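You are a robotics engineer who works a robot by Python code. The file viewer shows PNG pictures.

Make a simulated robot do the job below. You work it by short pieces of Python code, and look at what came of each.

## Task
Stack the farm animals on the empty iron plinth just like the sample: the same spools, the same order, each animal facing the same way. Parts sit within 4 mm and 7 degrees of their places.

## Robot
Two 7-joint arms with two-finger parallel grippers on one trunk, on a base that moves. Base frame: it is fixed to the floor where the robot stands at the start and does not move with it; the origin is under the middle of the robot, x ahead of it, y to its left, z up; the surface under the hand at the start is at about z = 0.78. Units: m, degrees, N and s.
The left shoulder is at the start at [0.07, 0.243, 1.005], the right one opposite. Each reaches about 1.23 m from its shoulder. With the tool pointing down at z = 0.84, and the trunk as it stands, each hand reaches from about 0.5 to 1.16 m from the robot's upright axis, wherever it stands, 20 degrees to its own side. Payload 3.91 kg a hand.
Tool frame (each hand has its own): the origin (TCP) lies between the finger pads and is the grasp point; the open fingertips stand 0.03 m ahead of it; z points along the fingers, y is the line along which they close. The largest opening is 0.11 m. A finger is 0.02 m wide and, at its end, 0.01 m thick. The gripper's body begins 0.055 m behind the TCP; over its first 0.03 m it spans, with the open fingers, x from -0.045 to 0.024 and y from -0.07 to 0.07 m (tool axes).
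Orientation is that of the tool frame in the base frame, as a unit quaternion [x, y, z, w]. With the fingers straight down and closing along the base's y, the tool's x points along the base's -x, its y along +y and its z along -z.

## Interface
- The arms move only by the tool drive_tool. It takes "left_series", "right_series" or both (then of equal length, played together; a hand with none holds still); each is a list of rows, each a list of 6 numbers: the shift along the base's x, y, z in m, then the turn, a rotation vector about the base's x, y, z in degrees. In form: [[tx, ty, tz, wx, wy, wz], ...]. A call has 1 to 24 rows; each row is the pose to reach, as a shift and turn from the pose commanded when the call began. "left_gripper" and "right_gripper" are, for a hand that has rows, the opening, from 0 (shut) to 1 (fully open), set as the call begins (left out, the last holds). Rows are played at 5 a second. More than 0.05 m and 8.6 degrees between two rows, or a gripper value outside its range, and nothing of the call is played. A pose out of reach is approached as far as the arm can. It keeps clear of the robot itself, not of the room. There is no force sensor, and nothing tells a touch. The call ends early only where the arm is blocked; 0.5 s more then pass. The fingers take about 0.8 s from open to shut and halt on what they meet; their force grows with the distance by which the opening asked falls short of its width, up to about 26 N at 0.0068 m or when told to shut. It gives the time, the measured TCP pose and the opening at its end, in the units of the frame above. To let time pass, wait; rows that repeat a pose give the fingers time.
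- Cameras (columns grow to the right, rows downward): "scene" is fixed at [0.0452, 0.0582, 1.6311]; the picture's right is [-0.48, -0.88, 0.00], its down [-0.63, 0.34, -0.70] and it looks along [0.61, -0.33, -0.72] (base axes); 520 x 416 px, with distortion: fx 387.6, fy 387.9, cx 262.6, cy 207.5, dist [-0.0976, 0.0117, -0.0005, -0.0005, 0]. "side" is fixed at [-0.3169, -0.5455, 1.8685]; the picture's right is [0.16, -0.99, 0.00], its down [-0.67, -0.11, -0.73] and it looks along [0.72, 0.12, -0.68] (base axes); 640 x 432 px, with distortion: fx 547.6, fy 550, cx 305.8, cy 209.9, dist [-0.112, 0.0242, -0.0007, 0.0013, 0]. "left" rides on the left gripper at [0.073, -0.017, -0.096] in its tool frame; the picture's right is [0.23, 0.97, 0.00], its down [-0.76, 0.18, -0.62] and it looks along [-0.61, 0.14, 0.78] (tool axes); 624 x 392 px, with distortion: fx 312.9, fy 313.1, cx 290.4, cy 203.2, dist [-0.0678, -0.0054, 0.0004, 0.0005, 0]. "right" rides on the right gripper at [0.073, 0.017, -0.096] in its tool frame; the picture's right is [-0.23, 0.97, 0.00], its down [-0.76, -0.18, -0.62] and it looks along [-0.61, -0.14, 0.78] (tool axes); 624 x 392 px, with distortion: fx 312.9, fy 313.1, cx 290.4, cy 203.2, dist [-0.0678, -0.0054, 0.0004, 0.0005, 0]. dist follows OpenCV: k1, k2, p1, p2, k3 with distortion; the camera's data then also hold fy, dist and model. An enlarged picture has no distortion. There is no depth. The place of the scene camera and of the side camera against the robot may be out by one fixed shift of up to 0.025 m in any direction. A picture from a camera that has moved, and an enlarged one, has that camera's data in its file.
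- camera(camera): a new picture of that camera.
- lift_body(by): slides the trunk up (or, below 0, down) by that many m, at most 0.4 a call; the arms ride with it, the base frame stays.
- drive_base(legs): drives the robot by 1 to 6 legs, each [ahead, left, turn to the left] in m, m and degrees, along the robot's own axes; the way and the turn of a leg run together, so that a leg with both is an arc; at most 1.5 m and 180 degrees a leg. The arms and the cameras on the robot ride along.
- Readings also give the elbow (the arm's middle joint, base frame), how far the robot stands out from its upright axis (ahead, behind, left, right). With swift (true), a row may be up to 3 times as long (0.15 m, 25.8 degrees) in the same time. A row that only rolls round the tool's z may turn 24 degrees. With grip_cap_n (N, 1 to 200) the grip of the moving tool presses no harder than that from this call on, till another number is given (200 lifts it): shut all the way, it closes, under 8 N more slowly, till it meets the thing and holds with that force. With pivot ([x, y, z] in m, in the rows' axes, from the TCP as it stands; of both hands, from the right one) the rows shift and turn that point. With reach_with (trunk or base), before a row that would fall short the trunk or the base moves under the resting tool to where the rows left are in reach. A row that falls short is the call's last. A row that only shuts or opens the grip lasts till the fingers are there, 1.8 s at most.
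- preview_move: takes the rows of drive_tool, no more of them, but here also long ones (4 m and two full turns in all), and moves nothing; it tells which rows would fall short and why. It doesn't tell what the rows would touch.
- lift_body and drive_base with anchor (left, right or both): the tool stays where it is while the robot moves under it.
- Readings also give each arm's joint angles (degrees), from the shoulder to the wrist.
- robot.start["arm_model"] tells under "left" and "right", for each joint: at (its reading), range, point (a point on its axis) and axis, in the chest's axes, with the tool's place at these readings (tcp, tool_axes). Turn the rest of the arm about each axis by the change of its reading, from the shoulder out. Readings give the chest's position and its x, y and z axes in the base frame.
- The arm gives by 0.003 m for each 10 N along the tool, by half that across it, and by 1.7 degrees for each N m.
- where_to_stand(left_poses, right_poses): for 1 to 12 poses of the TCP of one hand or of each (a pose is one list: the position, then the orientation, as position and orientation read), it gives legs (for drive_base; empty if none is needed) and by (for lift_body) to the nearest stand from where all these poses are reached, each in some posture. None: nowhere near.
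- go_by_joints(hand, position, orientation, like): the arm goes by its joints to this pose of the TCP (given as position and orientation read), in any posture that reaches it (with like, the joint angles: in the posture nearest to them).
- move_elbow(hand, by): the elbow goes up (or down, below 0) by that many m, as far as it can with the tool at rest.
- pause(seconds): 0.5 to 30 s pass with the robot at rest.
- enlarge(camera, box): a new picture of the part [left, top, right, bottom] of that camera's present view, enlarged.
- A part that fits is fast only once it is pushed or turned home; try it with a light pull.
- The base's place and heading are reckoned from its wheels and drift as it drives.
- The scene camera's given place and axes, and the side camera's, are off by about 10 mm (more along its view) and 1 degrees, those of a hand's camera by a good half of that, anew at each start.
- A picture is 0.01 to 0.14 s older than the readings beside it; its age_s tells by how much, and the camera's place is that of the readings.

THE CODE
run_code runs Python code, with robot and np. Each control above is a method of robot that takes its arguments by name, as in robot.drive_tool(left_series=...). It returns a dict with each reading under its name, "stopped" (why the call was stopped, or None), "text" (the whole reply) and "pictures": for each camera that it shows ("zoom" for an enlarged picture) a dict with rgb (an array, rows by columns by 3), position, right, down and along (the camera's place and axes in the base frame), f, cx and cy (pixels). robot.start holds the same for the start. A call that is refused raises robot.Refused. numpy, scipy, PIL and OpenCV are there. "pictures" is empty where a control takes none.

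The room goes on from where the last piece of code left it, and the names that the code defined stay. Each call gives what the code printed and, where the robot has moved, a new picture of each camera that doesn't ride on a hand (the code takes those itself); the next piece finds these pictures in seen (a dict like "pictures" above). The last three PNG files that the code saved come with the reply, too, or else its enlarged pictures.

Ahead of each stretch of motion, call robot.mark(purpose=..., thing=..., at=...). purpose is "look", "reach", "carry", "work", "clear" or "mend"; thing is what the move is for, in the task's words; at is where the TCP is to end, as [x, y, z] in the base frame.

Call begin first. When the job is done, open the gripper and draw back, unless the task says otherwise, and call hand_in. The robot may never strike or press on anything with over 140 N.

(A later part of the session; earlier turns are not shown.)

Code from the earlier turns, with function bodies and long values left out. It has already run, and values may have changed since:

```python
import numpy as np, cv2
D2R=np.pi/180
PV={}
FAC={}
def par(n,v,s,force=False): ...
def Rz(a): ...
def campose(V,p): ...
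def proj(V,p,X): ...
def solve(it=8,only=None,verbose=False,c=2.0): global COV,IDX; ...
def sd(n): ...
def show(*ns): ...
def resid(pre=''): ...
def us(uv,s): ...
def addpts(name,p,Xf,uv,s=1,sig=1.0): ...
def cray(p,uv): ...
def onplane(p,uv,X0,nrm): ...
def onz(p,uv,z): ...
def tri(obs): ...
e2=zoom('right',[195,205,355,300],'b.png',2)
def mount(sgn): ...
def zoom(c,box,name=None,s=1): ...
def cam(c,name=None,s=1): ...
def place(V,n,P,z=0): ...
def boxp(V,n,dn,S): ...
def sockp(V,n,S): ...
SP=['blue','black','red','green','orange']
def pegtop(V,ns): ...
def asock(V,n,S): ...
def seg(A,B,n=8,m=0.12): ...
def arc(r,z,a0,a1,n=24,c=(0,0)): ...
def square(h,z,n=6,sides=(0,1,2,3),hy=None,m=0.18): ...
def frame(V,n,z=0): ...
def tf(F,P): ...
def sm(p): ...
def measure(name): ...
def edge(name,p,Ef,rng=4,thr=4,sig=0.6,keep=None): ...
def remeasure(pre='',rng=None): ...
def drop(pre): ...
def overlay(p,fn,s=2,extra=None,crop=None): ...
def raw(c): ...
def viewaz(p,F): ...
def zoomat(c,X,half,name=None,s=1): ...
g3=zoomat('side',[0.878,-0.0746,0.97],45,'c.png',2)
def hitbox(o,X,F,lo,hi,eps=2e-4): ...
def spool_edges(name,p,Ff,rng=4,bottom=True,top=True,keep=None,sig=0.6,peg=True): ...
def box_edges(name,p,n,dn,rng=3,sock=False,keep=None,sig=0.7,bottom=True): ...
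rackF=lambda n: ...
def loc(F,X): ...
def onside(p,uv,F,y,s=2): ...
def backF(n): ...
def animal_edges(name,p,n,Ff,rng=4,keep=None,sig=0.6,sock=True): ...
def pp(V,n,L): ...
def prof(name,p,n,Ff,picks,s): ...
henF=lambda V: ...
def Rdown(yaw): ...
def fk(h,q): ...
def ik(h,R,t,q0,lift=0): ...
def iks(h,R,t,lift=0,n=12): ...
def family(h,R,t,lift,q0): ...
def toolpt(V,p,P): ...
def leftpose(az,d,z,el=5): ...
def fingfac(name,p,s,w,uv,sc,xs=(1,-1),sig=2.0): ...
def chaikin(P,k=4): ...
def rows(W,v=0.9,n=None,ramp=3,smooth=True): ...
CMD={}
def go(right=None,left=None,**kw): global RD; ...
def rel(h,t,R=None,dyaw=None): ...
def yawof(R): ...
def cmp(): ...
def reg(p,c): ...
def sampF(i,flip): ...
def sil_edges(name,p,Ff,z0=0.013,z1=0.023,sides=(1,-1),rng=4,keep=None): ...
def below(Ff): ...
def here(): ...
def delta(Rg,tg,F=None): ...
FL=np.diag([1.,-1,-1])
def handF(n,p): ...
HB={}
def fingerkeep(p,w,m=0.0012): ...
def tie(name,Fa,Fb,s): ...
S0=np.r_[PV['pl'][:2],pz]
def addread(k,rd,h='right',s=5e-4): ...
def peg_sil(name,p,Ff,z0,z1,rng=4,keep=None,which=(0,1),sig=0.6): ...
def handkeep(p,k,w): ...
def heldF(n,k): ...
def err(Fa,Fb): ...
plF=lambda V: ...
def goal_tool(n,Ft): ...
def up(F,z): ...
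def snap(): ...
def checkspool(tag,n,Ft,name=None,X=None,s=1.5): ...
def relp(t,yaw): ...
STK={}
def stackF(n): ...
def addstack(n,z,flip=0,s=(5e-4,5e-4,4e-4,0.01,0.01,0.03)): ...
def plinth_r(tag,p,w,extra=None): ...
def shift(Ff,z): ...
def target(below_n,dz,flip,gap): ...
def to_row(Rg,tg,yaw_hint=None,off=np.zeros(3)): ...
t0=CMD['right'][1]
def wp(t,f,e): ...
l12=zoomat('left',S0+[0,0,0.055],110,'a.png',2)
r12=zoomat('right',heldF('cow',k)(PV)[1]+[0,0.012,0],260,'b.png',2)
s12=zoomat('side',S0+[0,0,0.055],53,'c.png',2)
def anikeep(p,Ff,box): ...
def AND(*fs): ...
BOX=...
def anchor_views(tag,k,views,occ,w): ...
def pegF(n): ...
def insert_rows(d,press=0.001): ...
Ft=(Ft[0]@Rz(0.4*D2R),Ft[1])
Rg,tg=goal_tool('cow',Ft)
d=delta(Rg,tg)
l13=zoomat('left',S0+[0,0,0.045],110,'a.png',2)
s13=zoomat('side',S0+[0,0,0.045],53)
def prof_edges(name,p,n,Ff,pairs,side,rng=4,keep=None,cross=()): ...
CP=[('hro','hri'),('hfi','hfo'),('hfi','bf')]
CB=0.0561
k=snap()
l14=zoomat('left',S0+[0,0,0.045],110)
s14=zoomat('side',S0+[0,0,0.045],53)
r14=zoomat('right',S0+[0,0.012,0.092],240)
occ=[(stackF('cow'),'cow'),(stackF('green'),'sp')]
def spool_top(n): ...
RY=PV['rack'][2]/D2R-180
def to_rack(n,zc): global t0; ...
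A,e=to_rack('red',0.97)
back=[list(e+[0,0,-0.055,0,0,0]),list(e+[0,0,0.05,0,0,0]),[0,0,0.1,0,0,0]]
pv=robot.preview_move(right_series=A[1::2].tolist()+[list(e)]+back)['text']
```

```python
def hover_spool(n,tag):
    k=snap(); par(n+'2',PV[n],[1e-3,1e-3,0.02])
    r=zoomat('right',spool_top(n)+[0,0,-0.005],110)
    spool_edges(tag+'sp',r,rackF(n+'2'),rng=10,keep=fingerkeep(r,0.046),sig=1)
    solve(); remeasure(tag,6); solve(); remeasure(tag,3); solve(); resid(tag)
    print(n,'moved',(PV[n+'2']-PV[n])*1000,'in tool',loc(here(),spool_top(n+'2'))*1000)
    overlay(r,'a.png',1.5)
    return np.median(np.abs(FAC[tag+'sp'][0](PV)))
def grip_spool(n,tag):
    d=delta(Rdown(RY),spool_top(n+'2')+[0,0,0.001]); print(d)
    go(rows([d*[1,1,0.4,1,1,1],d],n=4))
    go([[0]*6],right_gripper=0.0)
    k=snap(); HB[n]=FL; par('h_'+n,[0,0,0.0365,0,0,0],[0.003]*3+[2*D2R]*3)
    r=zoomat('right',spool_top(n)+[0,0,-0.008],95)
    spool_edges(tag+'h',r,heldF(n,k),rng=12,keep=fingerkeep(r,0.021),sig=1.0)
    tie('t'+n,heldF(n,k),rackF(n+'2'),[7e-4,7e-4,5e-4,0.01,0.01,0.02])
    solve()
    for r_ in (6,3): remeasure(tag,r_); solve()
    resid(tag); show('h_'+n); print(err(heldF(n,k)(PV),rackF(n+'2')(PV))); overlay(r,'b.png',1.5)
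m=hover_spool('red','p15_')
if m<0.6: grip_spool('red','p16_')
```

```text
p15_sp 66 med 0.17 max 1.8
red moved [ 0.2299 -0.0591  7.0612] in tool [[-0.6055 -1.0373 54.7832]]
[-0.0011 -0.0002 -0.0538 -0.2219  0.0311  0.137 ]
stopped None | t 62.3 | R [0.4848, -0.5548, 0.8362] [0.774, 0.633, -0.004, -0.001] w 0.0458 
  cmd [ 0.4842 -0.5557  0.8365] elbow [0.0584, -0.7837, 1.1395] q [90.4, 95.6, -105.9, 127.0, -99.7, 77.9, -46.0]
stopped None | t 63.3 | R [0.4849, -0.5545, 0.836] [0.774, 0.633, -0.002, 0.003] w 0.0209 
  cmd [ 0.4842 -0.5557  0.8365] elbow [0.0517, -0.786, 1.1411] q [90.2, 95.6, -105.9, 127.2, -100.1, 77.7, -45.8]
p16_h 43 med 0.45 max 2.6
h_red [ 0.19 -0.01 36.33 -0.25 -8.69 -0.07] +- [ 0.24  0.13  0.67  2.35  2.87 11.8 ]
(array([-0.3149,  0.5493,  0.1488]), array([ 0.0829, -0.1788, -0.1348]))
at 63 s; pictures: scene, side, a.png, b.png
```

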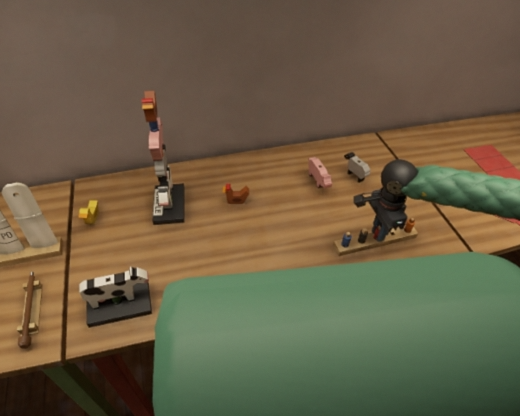

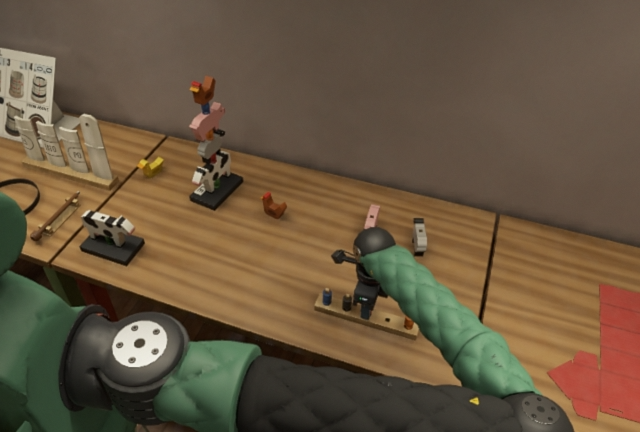

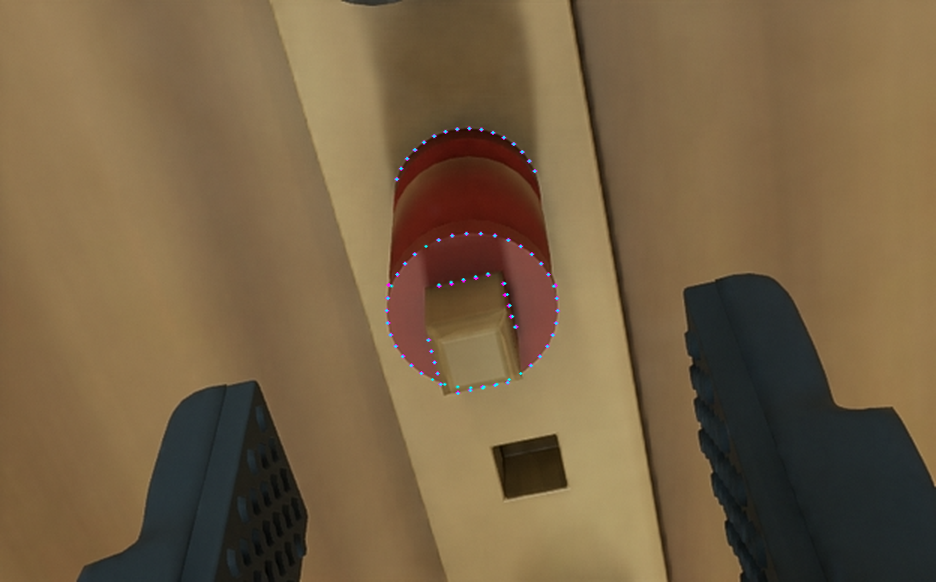

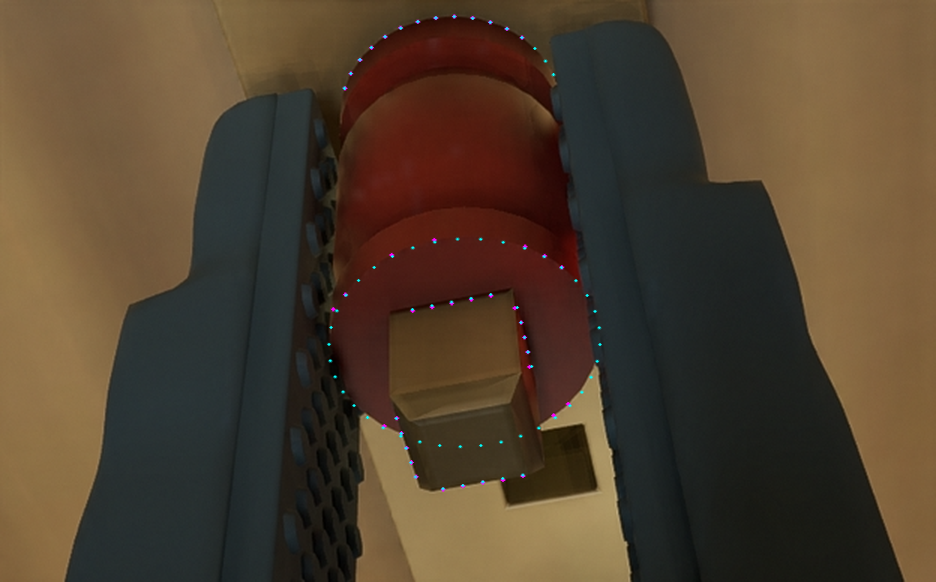

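```python
def carry_spool(n,below_n,gap=0.024):
    global t0
    Rg,tg=goal_tool(n,target(below_n,0,0,gap)); e=to_row(Rg,tg); t0=CMD['right'][1]; zc=tg[2]+0.045
    s=np.array([0,0,0.012,0,0,0])
    W=[wp(t0+[0,0,0.04],0,e),wp(t0+[0,0.01,0.09],0,e),wp([0.56,-0.2,max(zc-0.02,0.96)],0.6,e),wp([tg[0]-0.003,tg[1]-0.03,zc],1,e),wp([tg[0],tg[1],tg[2]+0.02],1,e),e]
    B=rows([w-s for w in W],v=0.97,ramp=3)+s
    A=np.r_[[[0,0,0.004,0,0,0],s],B]; print(len(A)); print(A[-6:,:3]-e[:3])
    robot.mark(purpose='carry',thing=n+' spool',at=[float(tg[0]),float(tg[1]),float(tg[2]-gap)])
    if len(A)>24:
        A1=A[:2]; A2=A[2:]-s
        pv=robot.preview_move(right_series=A[-24:].tolist())['text']; print(pv)
        if pv.startswith('every'): go(A1); go(A2)
    else:
        pv=robot.preview_move(right_series=A.tolist())['text']; print(pv)
        if pv.startswith('every'): go(A)
carry_spool('red','cow')
def look_spool(n,an,tag,pairs=None,side=-1,cross_l=(),cross_s=(),lhalf=110):
    k=snap(); X=stackF(an)(PV)[1]
    l=zoomat('left',X+[0,0,0.005],70); l0=zoomat('left',S0+[0,0,0.035],110); s=zoomat('side',X+[0,0,0.0],53); s0=zoomat('side',S0+[0,0,0.02],53); r=zoomat('right',X+[0,0.005,0.012],150); r0=zoomat('right',X,280)
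    occ=[(stackF(m),'sp' if m in SP else m) for m in STK]+[(heldF(n,k),'sp')]
    anchor_views(tag,k,[('l',l0),('s',s0),('r',r0)],occ,0.021)
    hs=lambda p:anikeep(p,heldF(n,k),([-.0115,-.0115,-.001],[.0115,.0115,.05]))
    hp=lambda p:anikeep(p,heldF(n,k),([-.006,-.006,-.013],[.006,.006,.0]))
    animal_edges(tag+'ar',r,an,stackF(an),rng=8,keep=AND(fingerkeep(r,0.021),hs(r),hp(r)),sig=1)
    animal_edges(tag+'as',s,an,stackF(an),rng=4,keep=AND(handkeep(s,k,0.021),hs(s),hp(s)))
    spool_edges(tag+'hr',r,heldF(n,k),rng=5,keep=fingerkeep(r,0.021),sig=1.0,peg=False)
    peg_sil(tag+'peg',l,heldF(n,k),-0.009,-0.004,rng=8)
    spool_edges(tag+'hl',l,heldF(n,k),rng=8,top=False,keep=handkeep(l,k,0.021))
    solve(); remeasure(tag,4); solve(); remeasure(tag,3); solve(); resid(tag); show('s_'+an,'h_'+n)
    Fa=stackF(an)(PV); print('spool - socket',err(heldF(n,k)(PV),(Fa[0]@Rz(STK[an][1]),Fa[1])))
    overlay(l,'a.png',1.5);overlay(r,'b.png',1.5);overlay(s,'c.png',1.5)
    return l,r,s
V17=look_spool('red','cow','p17_')
```

```text
21
[[-0.0218 -0.1611  0.0365]
 [-0.0152 -0.115   0.0386]
 [-0.0087 -0.0689  0.0394]
 [-0.0025 -0.023   0.0359]
 [-0.0001 -0.0012  0.0154]
 [ 0.      0.      0.    ]]
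every row is in reach
stopped None | t 68.7 | R [0.6089, 0.1423, 0.9513] [0.774, 0.633, -0.002, 0.004] w 0.0209 
  cmd [0.6076 0.1409 0.9512] elbow [0.5985, -0.3556, 1.2149] q [97.0, 16.2, -98.4, 110.7, -86.3, 81.9, 15.2]
p17_pll 45 med 0.05 max 0.3
p17_pls 47 med 0.15 max 1.0
p17_plr 29 med 0.13 max 0.4
p17_ar 44 med 0.14 max 1.2
p17_as 62 med 0.17 max 1.3
p17_hr 28 med 0.66 max 1.9
p17_peg 16 med 0.23 max 0.3
p17_hl 16 med 0.08 max 0.5
s_cow [-0.17  0.38  0.03 -2.36  1.26  5.89] +- [0.08 0.08 0.1  1.37 1.82 1.67]
h_red [ 0.08 -0.02 36.54 -1.34 -7.64  3.57] +- [ 0.23  0.13  0.66  2.    2.24 12.04]
spool - socket (array([ 0.9804, -0.7865, 23.3398]), array([-0.0153, -0.0864, -0.1201]))
at 69 s; pictures: scene, side, a.png, b.png, c.png
```

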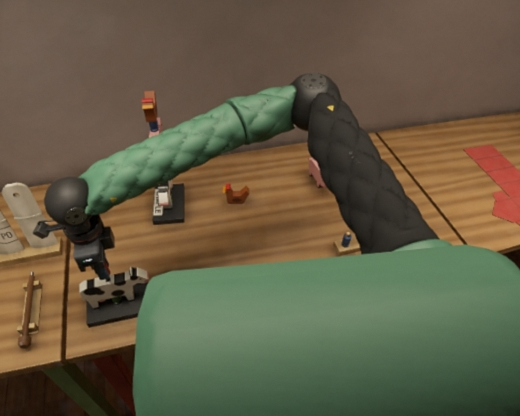

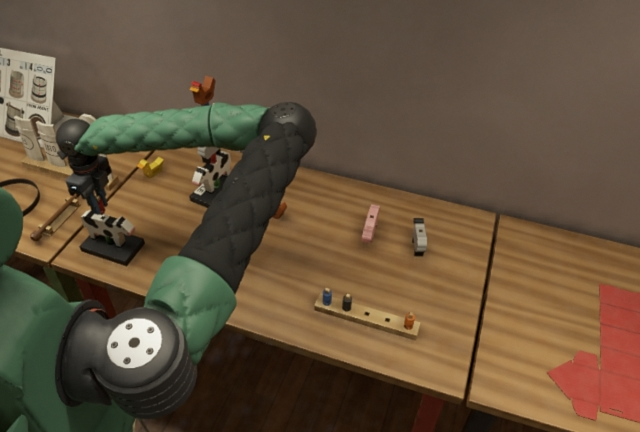

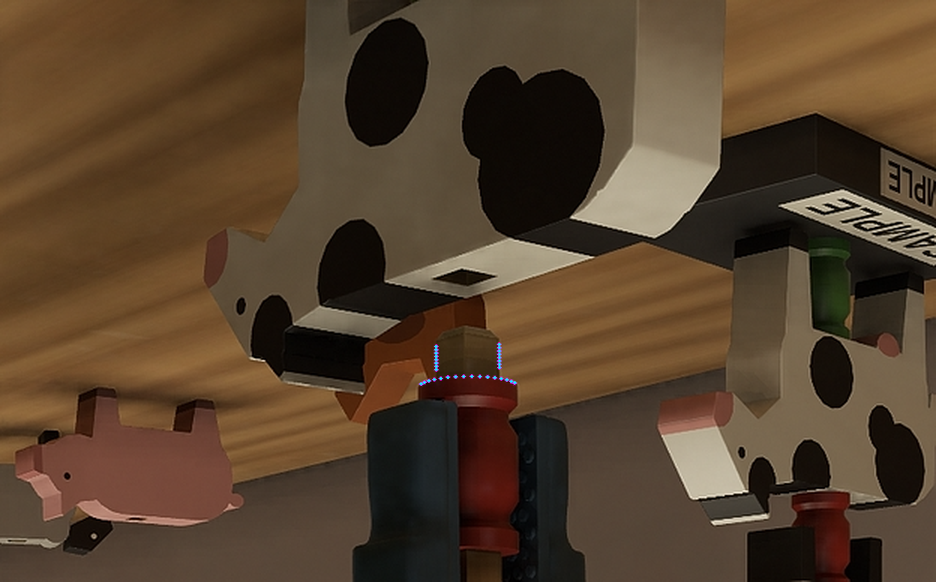

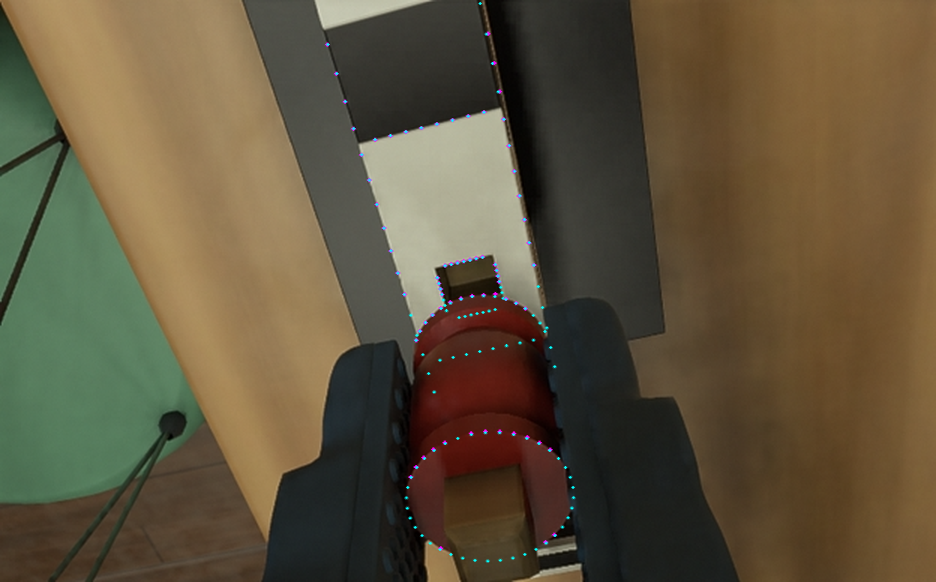

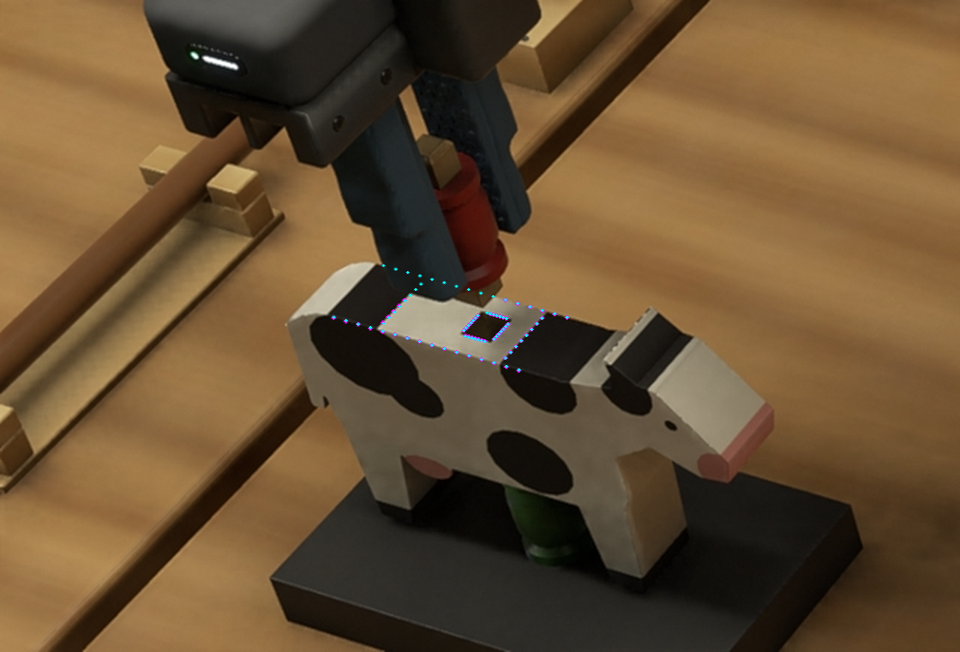

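```python
def insert_rows(d,press=0.0015,free=0.012):
    """d: row to the seated pose; sideways part while the peg is still free"""
    z=-d[2]; zs=[0.25*(z-free),0.7*(z-free),z-free+0.001,z-0.007,z-0.003,z,z+press]
    return np.array([np.r_[d[:2]*min(1,(i+1)/2),-zz,d[3:]*min(1,(i+1)/2)] for i,zz in enumerate(zs)])
def seat_spool(n,an,tag):
    Rg,tg=goal_tool(n,target(an,0,0,0)); d=delta(Rg,tg); print(d)
    robot.mark(purpose='work',thing=n+' spool',at=[*map(float,tg)])
    go(insert_rows(d))
    k=snap(); X=stackF(an)(PV)[1]
    l=zoomat('left',X+[0,0,0.01],70); l0=zoomat('left',S0+[0,0,0.035],110); r=zoomat('right',X+[0,0.005,0.012],150)
    occ=[(stackF(m),'sp' if m in SP else m) for m in STK]+[(heldF(n,k),'sp')]
    anchor_views(tag,k,[('l',l0)],occ,0.021)
    hs=anikeep(r,heldF(n,k),([-.0115,-.0115,-.001],[.0115,.0115,.05]))
    animal_edges(tag+'ar',r,an,stackF(an),rng=8,keep=AND(fingerkeep(r,0.021),hs),sig=1,sock=False)
    spool_edges(tag+'hl',l,heldF(n,k),rng=8,peg=False,keep=handkeep(l,k,0.021))
    solve(); remeasure(tag,4); solve(); remeasure(tag,3); solve(); resid(tag)
    Fa=stackF(an)(PV); e=err(heldF(n,k)(PV),(Fa[0]@Rz(STK[an][1]),Fa[1])); print('spool - socket',e)
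    overlay(l,'a.png',1.5); overlay(r,'b.png',1.5); return e
e=seat_spool('red','cow','p18_')
```

```text
[-0.0008  0.0007 -0.0233  0.1137  0.2041 -0.2171]
stopped None | t 70.5 | R [0.608, 0.1409, 0.9277] [0.776, 0.631, -0.005, 0.001] w 0.0209 
  cmd [0.6067 0.1416 0.9264] elbow [0.5994, -0.3562, 1.2011] q [95.5, 16.0, -99.5, 110.5, -87.8, 80.9, 15.7]
p18_pll 45 med 0.05 max 0.3
p18_ar 24 med 0.11 max 1.4
p18_hl 25 med 0.23 max 5.6
spool - socket (array([-0.1296, -0.281 , -0.0659]), array([ 0.1484,  0.3416, -0.3924]))
at 71 s; pictures: scene, side, a.png, b.png
```

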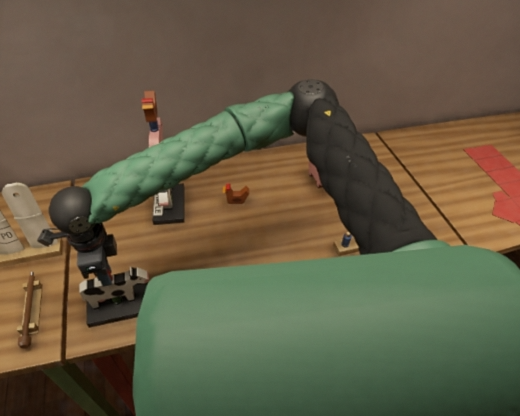

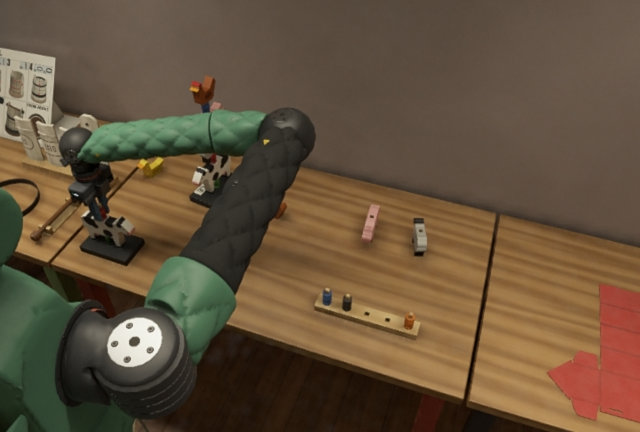

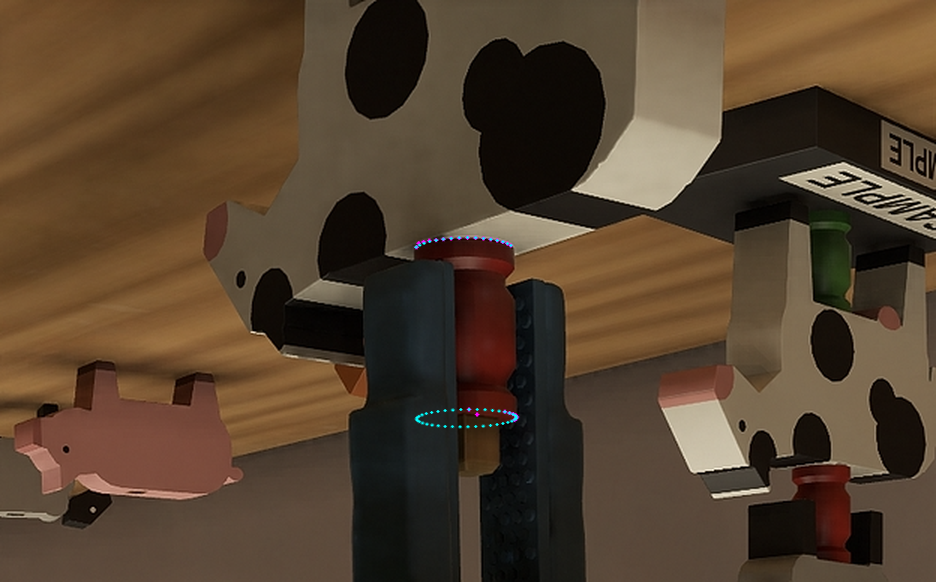

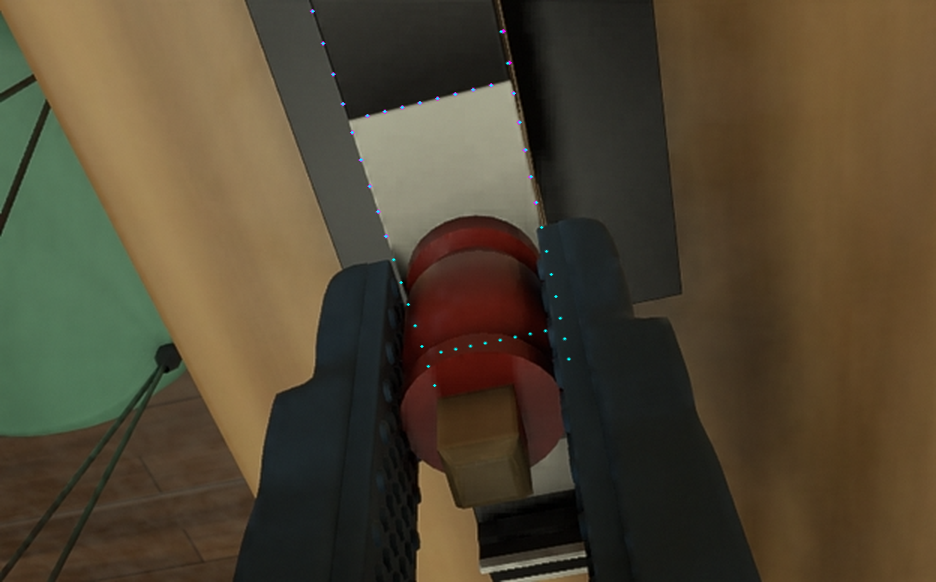

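```python
def release_spool(n,an,tag):
    robot.mark(purpose='clear',thing=n+' spool',at=[*map(float,CMD['right'][1]+[0,0,0.06])])
    go([[0]*6],right_gripper=0.42)
    k=snap(); addstack(n,STK[an][0],0,s=(1e-3,1e-3,5e-4,0.008,0.008,0.03)); X=stackF(n)(PV)[1]
    l=zoomat('left',X+[0,0,0.02],70); l0=zoomat('left',S0+[0,0,0.035],110); r=zoomat('right',X+[0,0,0.028],95); r0=zoomat('right',X,280); s=zoomat('side',X+[0,0,0.02],53); s0=zoomat('side',S0+[0,0,0.02],53)
    occ=[(stackF(m),'sp' if m in SP else m) for m in STK]
    anchor_views(tag,k,[('l',l0),('r',r0),('s',s0)],occ,0.046)
    spool_edges(tag+'r',r,stackF(n),rng=12,keep=fingerkeep(r,0.046),sig=1.0)
    spool_edges(tag+'l',l,stackF(n),rng=6,top=False,keep=handkeep(l,k,0.046)); peg_sil(tag+'lp',l,stackF(n),0.039,0.045,rng=6,keep=handkeep(l,k,0.046))
    spool_edges(tag+'s',s,stackF(n),rng=4,keep=handkeep(s,k,0.046))
    solve(); remeasure(tag,5); solve(); remeasure(tag,3); solve(); resid(tag); show('s_'+n,'s_'+an)
    overlay(r,'b.png',1.2)
def to_animal(n,yaw,Ff,hz=0.046,dyaw=None):
    global t0
    t0=CMD['right'][1]; tp=Ff(PV)[1]; e=to_row(Rdown(yaw),tp+[0,0,hz])
    if dyaw is not None: e[3:]=[0,0,dyaw]
    zc=t0[2]+0.075
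    return rows([wp(t0+[0,0,0.04],0,e),wp(t0+[0,0,0.075],0,e),wp([t0[0],t0[1]-0.14,zc],0.12,e),wp([0.64,(tp[1]-0.05)/2,(zc+0.96)/2],0.5,e),wp([tp[0]-0.015,tp[1]+0.05,tp[2]+hz+0.05],1,e),e],v=0.97),e
release_spool('red','cow','p19_')
A,e=to_animal('sheep',PV['sheep'][2]/D2R-180,backF('sheep')); print(len(A),e)
back=[list(e+[0,0,-0.045,0,0,0]),list(e+[0,0,0.06,0,0,0]),[0,0,0.13,0,0,0]]
pv=robot.preview_move(right_series=A[1::2].tolist()+[list(e)]+back)['text']; print(pv)
robot.mark(purpose='reach',thing='sheep',at=[*map(float,backF('sheep')(PV)[1])])
if pv.startswith('every') and len(A)<=24: go(A)
```

```text
stopped None | t 71.3 | R [0.6068, 0.1416, 0.9255] [0.776, 0.631, -0.006, 0.001] w 0.046 
  cmd [0.6067 0.1416 0.9264] elbow [0.5977, -0.3552, 1.1986] q [95.5, 16.0, -99.5, 110.6, -87.8, 80.9, 15.8]
p19_pll 45 med 0.12 max 0.3
p19_plr 29 med 0.07 max 0.5
p19_pls 47 med 0.14 max 0.8
p19_r 66 med 0.28 max 2.3
p19_l 16 med 0.11 max 0.3
p19_lp 16 med 0.15 max 0.5
p19_s 42 med 0.19 max 2.9
s_red [-0.39  0.45  0.3  -0.88  1.83  1.83] +- [ 0.11  0.1   0.12  1.84  1.93 12.67]
s_cow [-0.17  0.37  0.02 -2.38  1.39  5.66] +- [0.07 0.08 0.09 1.35 1.77 1.59]
21 [  0.1314  -0.8152  -0.0366   0.1233  -0.5073 -71.0989]
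every row is in reach
stopped None | t 76.6 | R [0.7374, -0.6742, 0.8893] [0.998, 0.064, -0.001, 0.0] w 0.046 
  cmd [ 0.7381 -0.6736  0.8898] elbow [0.2471, -0.7555, 1.1666] q [96.7, 74.8, -105.9, 89.0, -88.0, 80.4, 6.4]
at 77 s; pictures: scene, side, b.png
```

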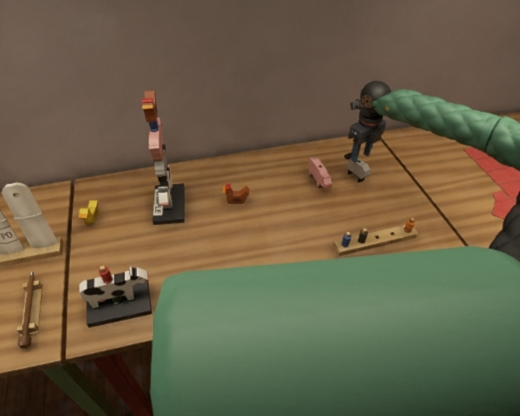

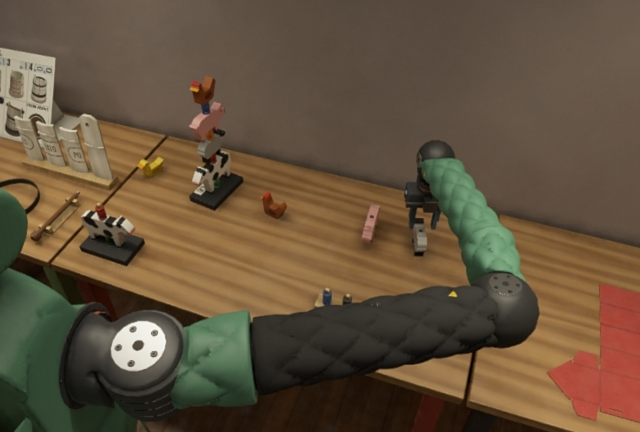

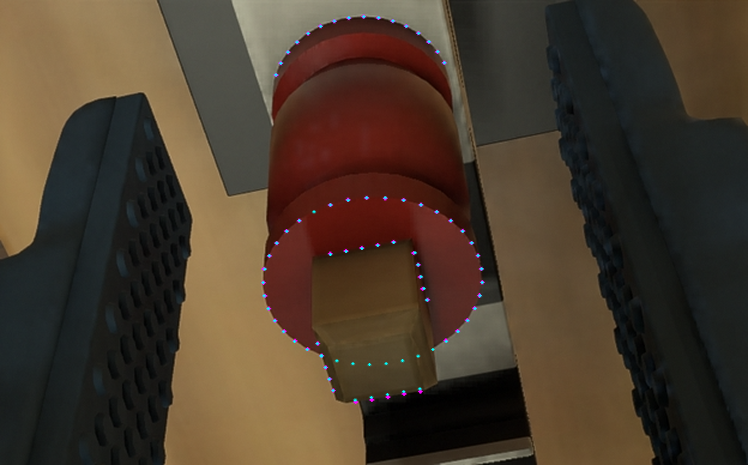

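```python
k=snap()
r20=zoomat('right',backF('sheep')(PV)[1]+[0.01,0,0],160)
animal_edges('p20_sh',r20,'sheep',backF('sheep'),rng=10,keep=fingerkeep(r20,0.046),sig=1); solve(); remeasure('p20_',4); solve(); resid('p20_')
print('sheep in tool',loc(here(),backF('sheep')(PV)[1])*1000,PV['sheep'][2]/D2R,yawof(here()[0])); show('sheeph','sheept')
overlay(r20,'a.png',2)
c20=zoomat('scene',backF('sheep')(PV)[1]+[0,0,-0.03],28,'b.png',2)
l20=zoomat('left',sampF(1,1)(PV)[1]+[0,0,-0.03],45,'c.png',2)
```

```text
p20_sh 60 med 0.47 max 1.5
sheep in tool [[ 0.3175 -0.4423 44.9154]] 6.9939405341788845 -172.77741494152238
sheeph [64.4] +- [0.3]
sheept [23.92] +- [0.07]
at 77 s; pictures: a.png, b.png, c.png
```

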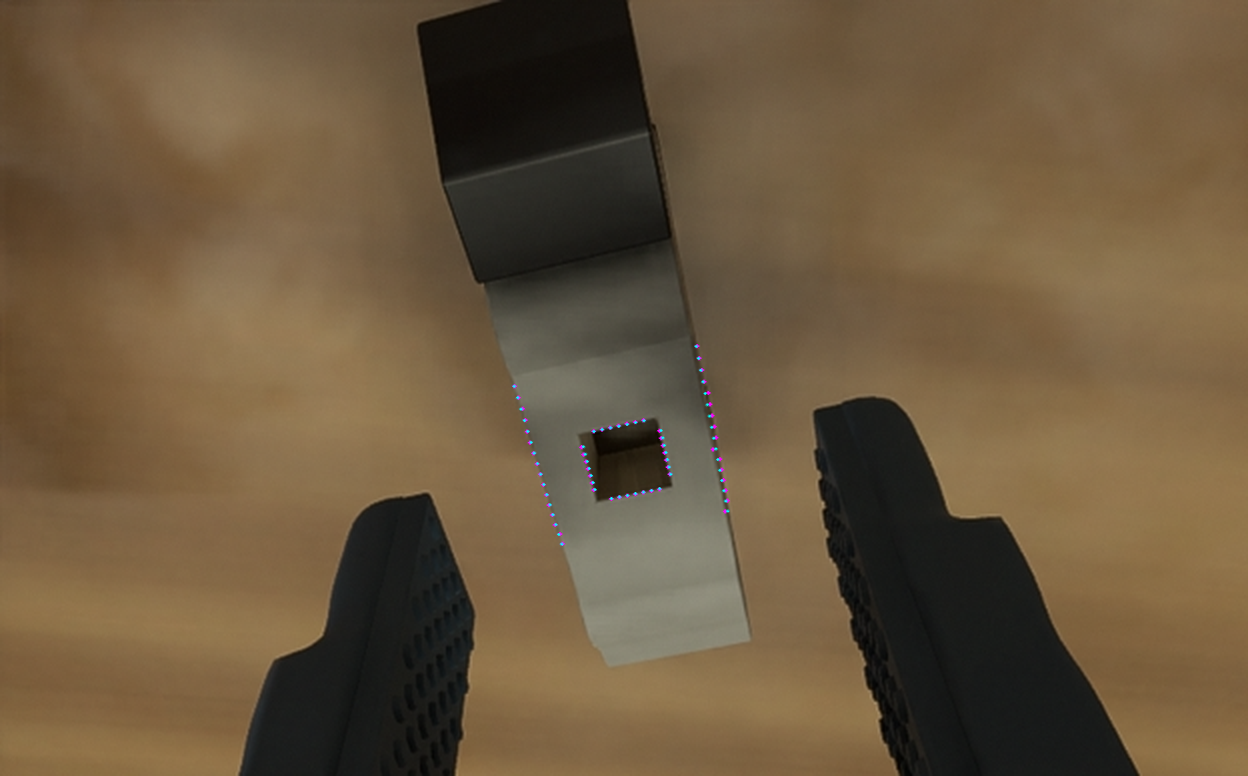

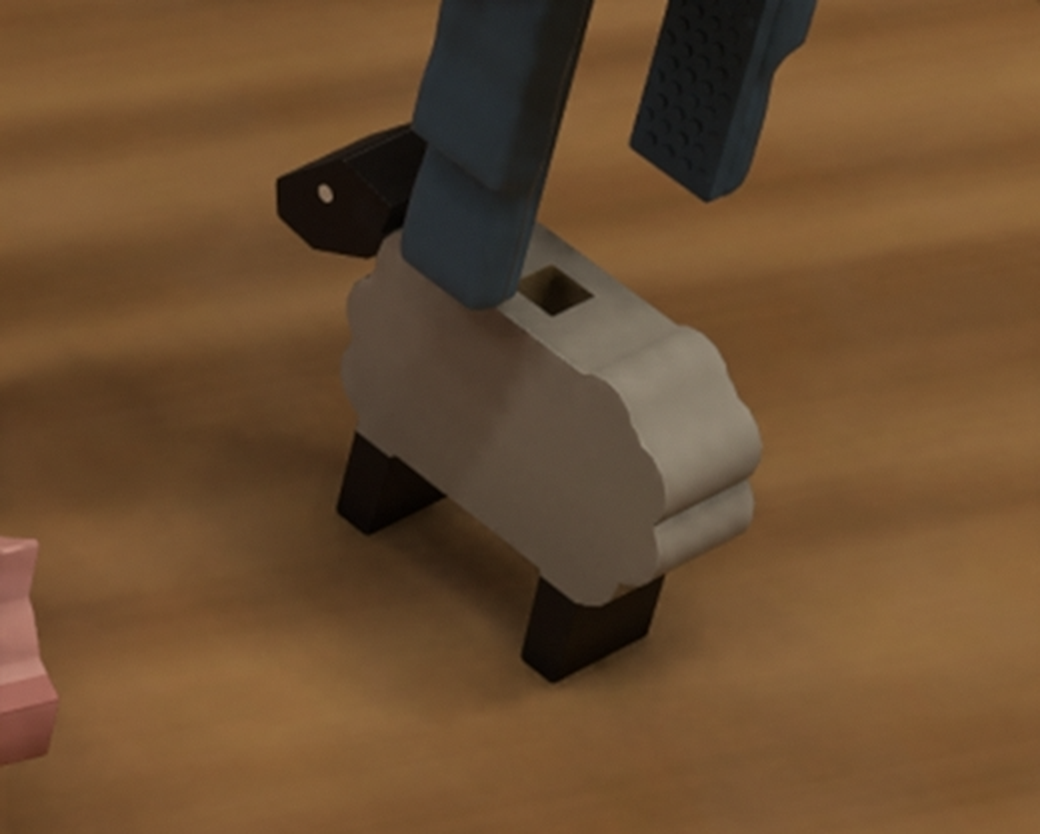

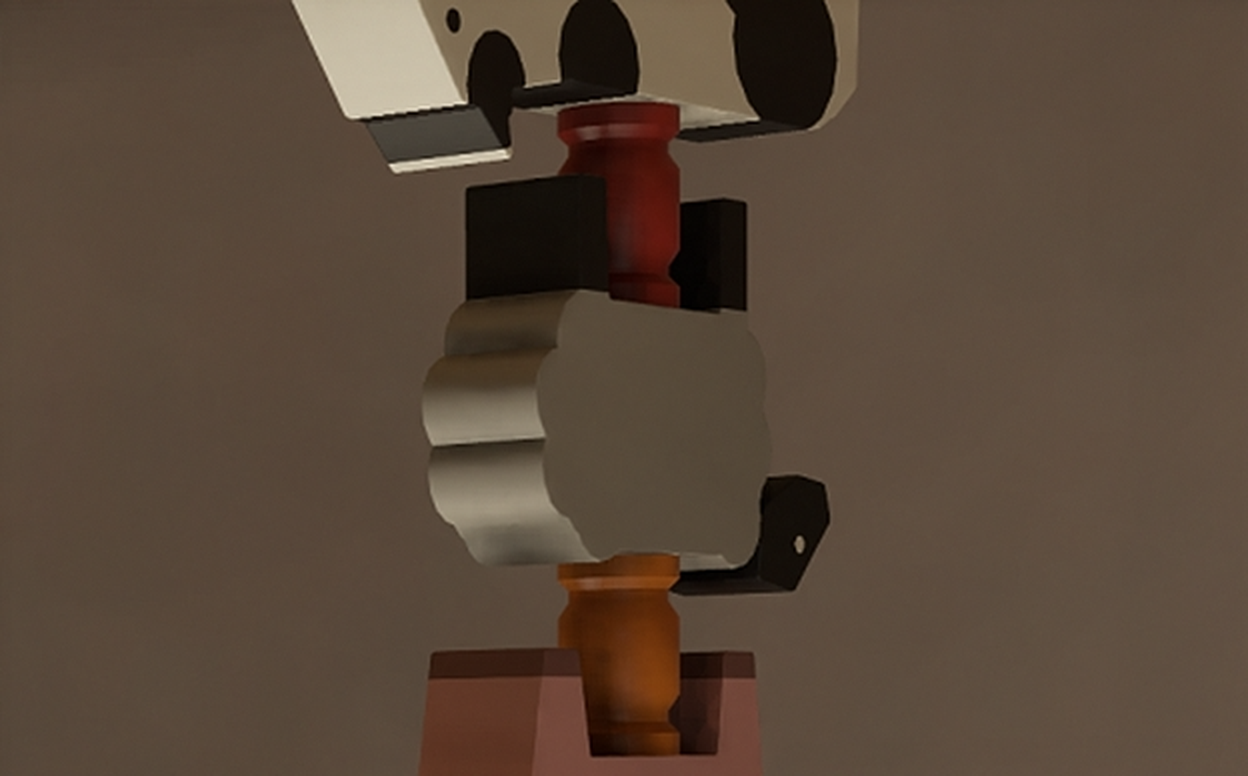

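```python
l20b=zoomat('left',S0+[0,0,0.035],110)
anchor_views('p20b_',k,[('l',l20b)],[(stackF(m),'sp' if m in SP else m) for m in STK],0.046)
prof('sheep_c20',c20,'sheep',backF('sheep'),[('ffo',1,(337,511)),('ffi',1,(367,534)),('fri',1,(522,657)),('fro',1,(554,683)),('fro',-1,(647,634)),('eye',1,(325,193)),('nt',1,(655,524)),('nt',-1,(749,476)),('ht',1,(342,160)),('nu',1,(277,179))],2)
prof('sheep_r20',r20,'sheep',backF('sheep'),[('ht',1,(443,183)),('ht',-1,(651,130)),('nu',1,(417,25)),('hr',1,(478,282)),('hr',-1,(670,237))],2)
prof('sheep_l20',l20,'sheep',sampF(1,1),[('eye',1,(800,545)),('ffo',1,(747,202)),('ffi',1,(723,198)),('fri',1,(606,178)),('fro',1,(581,174)),('fro',-1,(467,188)),('nt',1,(546,438)),('nt',-1,(432,447)),('ht',1,(795,590)),('nu',1,(830,517))],2)
prof('sheep_e2',e2,'sheep',backF('sheep'),[('eye',1,(453,643)),('ht',-1,(327,708)),('ht',1,(443,679)),('hr',-1,(297,656)),('hr',1,(414,627)),('fro',-1,(196,167)),('fro',1,(310,133)),('fri',1,(330,163)),('ffi',1,(422,304)),('ffo',1,(439,331)),('nt',1,(241,270)),('nt',-1,(120,304))],2)
prof('sheep_g3',g3,'sheep',sampF(1,1),[('eye',-1,(824,353))],2)
solve(6,only=[n for n in PV if n.startswith('sheep_')],c=1e3); solve(); resid('sheep_')
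show(*[n for n in PV if n.startswith('sheep_')],'so1','sz','sheeph')
print('sheep in tool',loc(here(),backF('sheep')(PV)[1])*1000)
def grip_animal(n,tag,flip,dz=0.001):
    d=delta(Rdown(PV[n][2]/D2R-180*flip),backF(n)(PV)[1]+[0,0,dz]); print(d)
    go(rows([d*[1,1,0.4,1,1,1],d],n=4))
    go([[0]*6],right_gripper=0.0)
    k=snap(); HB[n]=FL if flip else np.diag([-1.,1,-1]); par('h_'+n,[0,0,dz,0,0,0],[0.003]*3+[2*D2R]*3)
    R,t=here(); r=zoomat('right',backF(n)(PV)[1]+R[:,0]*0.015,200)
    animal_edges(tag+'a',r,n,heldF(n,k),rng=10,keep=fingerkeep(r,0.023),sig=1)
    tie('t'+n,heldF(n,k),backF(n),[7e-4,7e-4,3e-4,0.005,0.005,0.01])
    solve(); remeasure(tag,4); solve(); resid(tag); show('h_'+n); print(err(heldF(n,k)(PV),backF(n)(PV)))
    overlay(r,'a.png',2,extra=np.concatenate([tf(heldF(n,k)(PV),pp(PV,n,[(q[len(n)+1:],1),(q[len(n)+1:],-1)])) for q in PV if q.startswith(n+'_')])); return r
r21=grip_animal('sheep','p21_',1)
```

```text
an_sheep_e2 60 med 0.12 max 0.4
an_sheep_s4 58 med 0.17 max 0.4
sheep_g3 2 med 0.04 max 0.1
sheep_s4 2 med 0.02 max 0.0
sheep_e2 24 med 0.35 max 1.6
sheep_c20 20 med 0.28 max 0.8
sheep_r20 10 med 0.40 max 1.7
sheep_l20 20 med 0.19 max 1.1
sheep_eye [44.03 -2.5 ] +- [0.3  0.27]
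sheep_ffo [ 24.44 -63.94] +- [0.34 0.3 ]
sheep_ffi [ 16.41 -63.89] +- [0.34 0.3 ]
sheep_fri [-23.59 -63.82] +- [0.32 0.3 ]
sheep_fro [-31.6  -63.82] +- [0.23 0.23]
sheep_nt [-42.62 -17.9 ] +- [0.23 0.22]
sheep_ht [42.15  6.29] +- [0.16 0.21]
sheep_nu [55.58 -7.53] +- [0.21 0.31]
sheep_hr [29.57  3.79] +- [0.18 0.27]
so1 [-0.17 -0.25] +- [0.5  0.41]
sz [ 92.41 172.09 256.54 292.88] +- [0.23 0.45 0.35 0.18]
sheeph [64.45] +- [0.29]
sheep in tool [[ 0.2333 -0.4619 45.0469]]
[ 0.0002  0.0006 -0.044  -0.1341  0.0427 -0.0626]
stopped None | t 77.7 | R [0.7389, -0.6724, 0.8456] [0.998, 0.063, -0.001, -0.001] w 0.046 
  cmd [ 0.7383 -0.673   0.8457] elbow [0.2501, -0.7524, 1.1537] q [93.2, 74.1, -106.3, 88.2, -88.6, 76.6, 6.5]
stopped None | t 78.5 | R [0.7387, -0.6721, 0.846] [0.998, 0.063, 0.001, 0.001] w 0.0239 
  cmd [ 0.7383 -0.673   0.8457] elbow [0.2529, -0.7548, 1.1531] q [93.2, 74.2, -106.3, 88.4, -88.9, 76.4, 6.7]
p21_a 31 med 0.14 max 1.1
h_sheep [ 0.16 -0.1   1.76  2.5   5.44 -3.09] +- [0.37 0.14 0.72 5.32 5.19 7.19]
(array([0.5002, 1.0117, 0.056 ]), array([ 0.0116,  0.0255, -0.1223]))
at 79 s; pictures: scene, side, a.png
```

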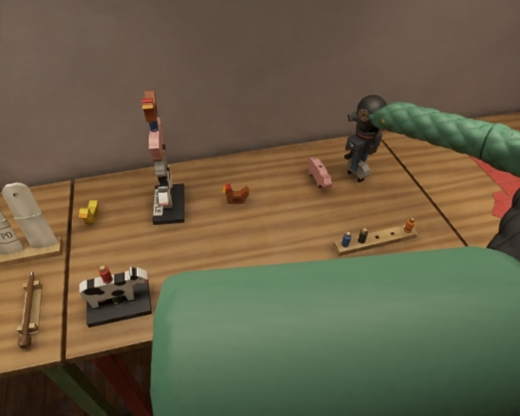

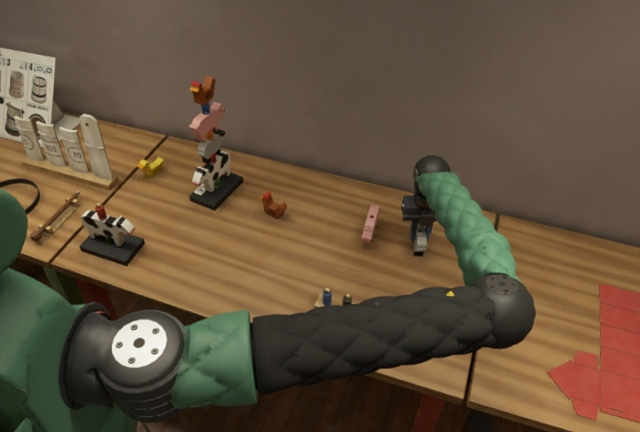

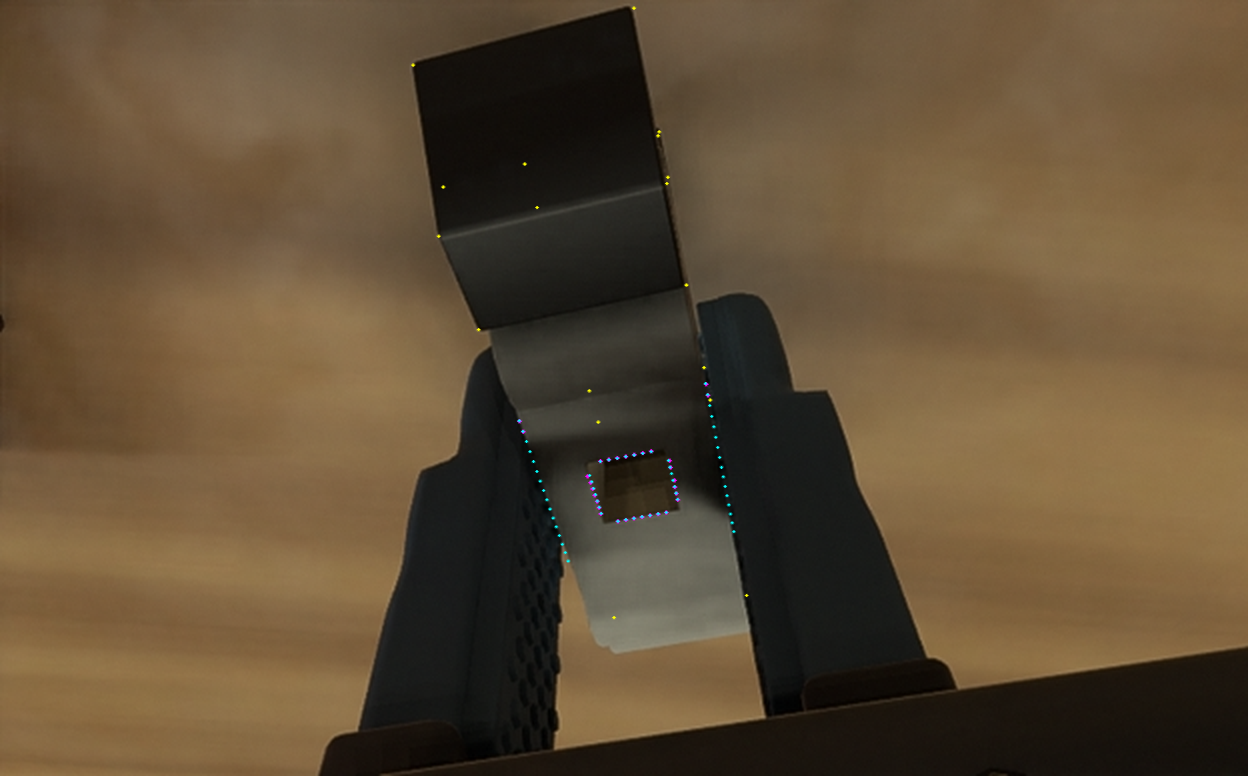

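```python
BEL={'cow':CB,'sheep':0.044,'pig':0.048,'hen':0.0}
def carry_animal(n,sp,flip,gap=0.02,dyaw=None):
    global t0
    Rg,tg=goal_tool(n,target(sp,BEL[n],flip,gap)); e=to_row(Rg,tg); t0=CMD['right'][1]; zc=tg[2]+0.055; print(tg,yawof(Rg),e)
    W=[wp(t0+[0,0,0.05],0,e),wp(t0+[-0.005,0.005,0.12],0,e),wp([0.64,(t0[1]-0.05)/2,zc-0.01],0.5,e),wp([tg[0],tg[1]-0.04,zc],1,e),wp([tg[0],tg[1],zc-0.01],1,e),wp([tg[0],tg[1],tg[2]+0.025],1,e),e]
    A=rows(W,v=0.98,ramp=3); print(len(A)); print(A[-6:]-e)
    return A,tg
A,tg=carry_animal('sheep','red',0)
pv=robot.preview_move(right_series=A[-24:].tolist())['text']; print(pv)
```

```text
[0.6074 0.1408 0.9929] -101.35538892788313 [-0.1309  0.8138  0.1471  0.2563 -0.3015 71.5647]
22
[[ 0.0081 -0.1529  0.0521 -0.0318  0.0374 -8.8743]
 [ 0.0048 -0.1042  0.0525 -0.019   0.0223 -5.2935]
 [ 0.0017 -0.0556  0.0522 -0.0068  0.008  -1.9059]
 [ 0.     -0.0078  0.0455  0.      0.      0.    ]
 [ 0.      0.      0.0163  0.      0.      0.    ]
 [ 0.      0.      0.      0.      0.      0.    ]]
every row is in reach
at 79 s; pictures: scene, side
```

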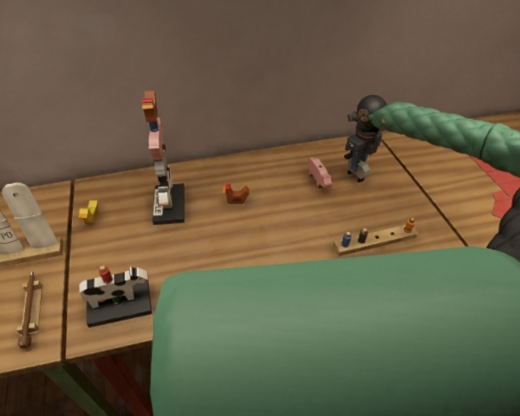

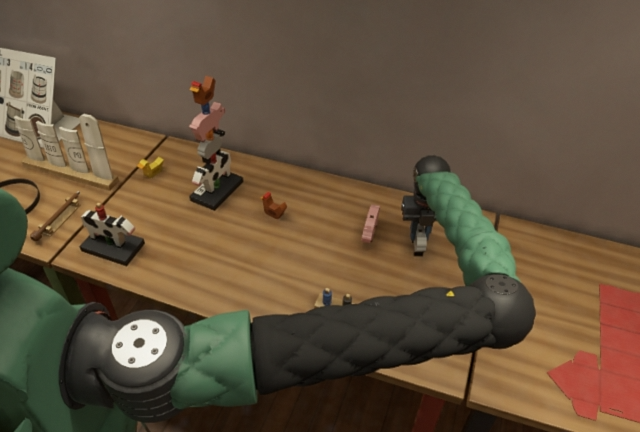

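```python
def carry_animal(n,sp,flip,gap=0.02,over=0.04):
    global t0
    Rg,tg=goal_tool(n,target(sp,BEL[n],flip,gap)); e=to_row(Rg,tg); t0=CMD['right'][1]; zc=tg[2]+over+0.012; print(tg,yawof(Rg),e)
    W=[wp(t0+[0,0,0.05],0,e),wp(t0+[-0.005,0.005,0.12],0,e),wp([0.64,(t0[1]-0.05)/2,zc-0.01],0.5,e),wp([tg[0],tg[1]-0.04,zc],1,e),wp([tg[0],tg[1],tg[2]+over],1,e)]
    A=np.r_[rows(W,v=0.99,ramp=3),[e+[0,0,over*f,0,0,0] for f in (0.6,0.22,0)]]; print(len(A)); print(A[-6:]-e); print(A[:6])
    return A,tg
A,tg=carry_animal('sheep','red',0)
pv=robot.preview_move(right_series=A[-24:].tolist())['text']; print(pv)
robot.mark(purpose='carry',thing='sheep',at=[float(tg[0]),float(tg[1]),float(tg[2]-0.02)])
if pv.startswith('every') and len(A)<=24:
    go(A)
    k=snap(); X=pegF('red')(PV)[1]
    l22=zoomat('left',X+[0,0,0.025],85,'a.png',2); l22b=zoomat('left',S0+[0,0,0.035],110)
    r22=zoomat('right',heldF('sheep',k)(PV)[1]+[0,0.012,0],280,'b.png',2)
    s22=zoomat('side',X+[0,0,0.015],50,'c.png',2); s22b=zoomat('side',S0+[0,0,0.02],53)
```

```text
[0.6074 0.1408 0.9929] -101.35538892788313 [-0.1309  0.8138  0.1471  0.2563 -0.3015 71.5647]
24
[[ 0.0014 -0.0482  0.0483 -0.0053  0.0063 -1.485 ]
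 [ 0.     -0.0157  0.0445 -0.0002  0.0002 -0.0536]
 [ 0.      0.      0.04    0.      0.      0.    ]
 [ 0.      0.      0.024   0.      0.      0.    ]
 [ 0.      0.      0.0088  0.      0.      0.    ]
 [ 0.      0.      0.      0.      0.      0.    ]]
[[-0.      0.      0.0164  0.      0.      0.    ]
 [-0.0005  0.0005  0.0491  0.      0.      0.    ]
 [-0.0046  0.0075  0.0967  0.0018 -0.0021  0.4957]
 [-0.0175  0.0472  0.1219  0.0179 -0.021   4.9898]
 [-0.0313  0.0917  0.1374  0.0363 -0.0427 10.1381]
 [-0.0452  0.1372  0.1496  0.0553 -0.065  15.4348]]
every row is in reach
stopped None | t 84.4 | R [0.6077, 0.1393, 0.9927] [0.774, 0.633, 0.002, 0.0] w 0.0237 
  cmd [0.6074 0.1408 0.9929] elbow [0.5914, -0.3626, 1.2422] q [100.0, 16.8, -96.6, 111.0, -82.9, 82.8, 14.8]
at 84 s; pictures: scene, side, a.png, b.png, c.png
```

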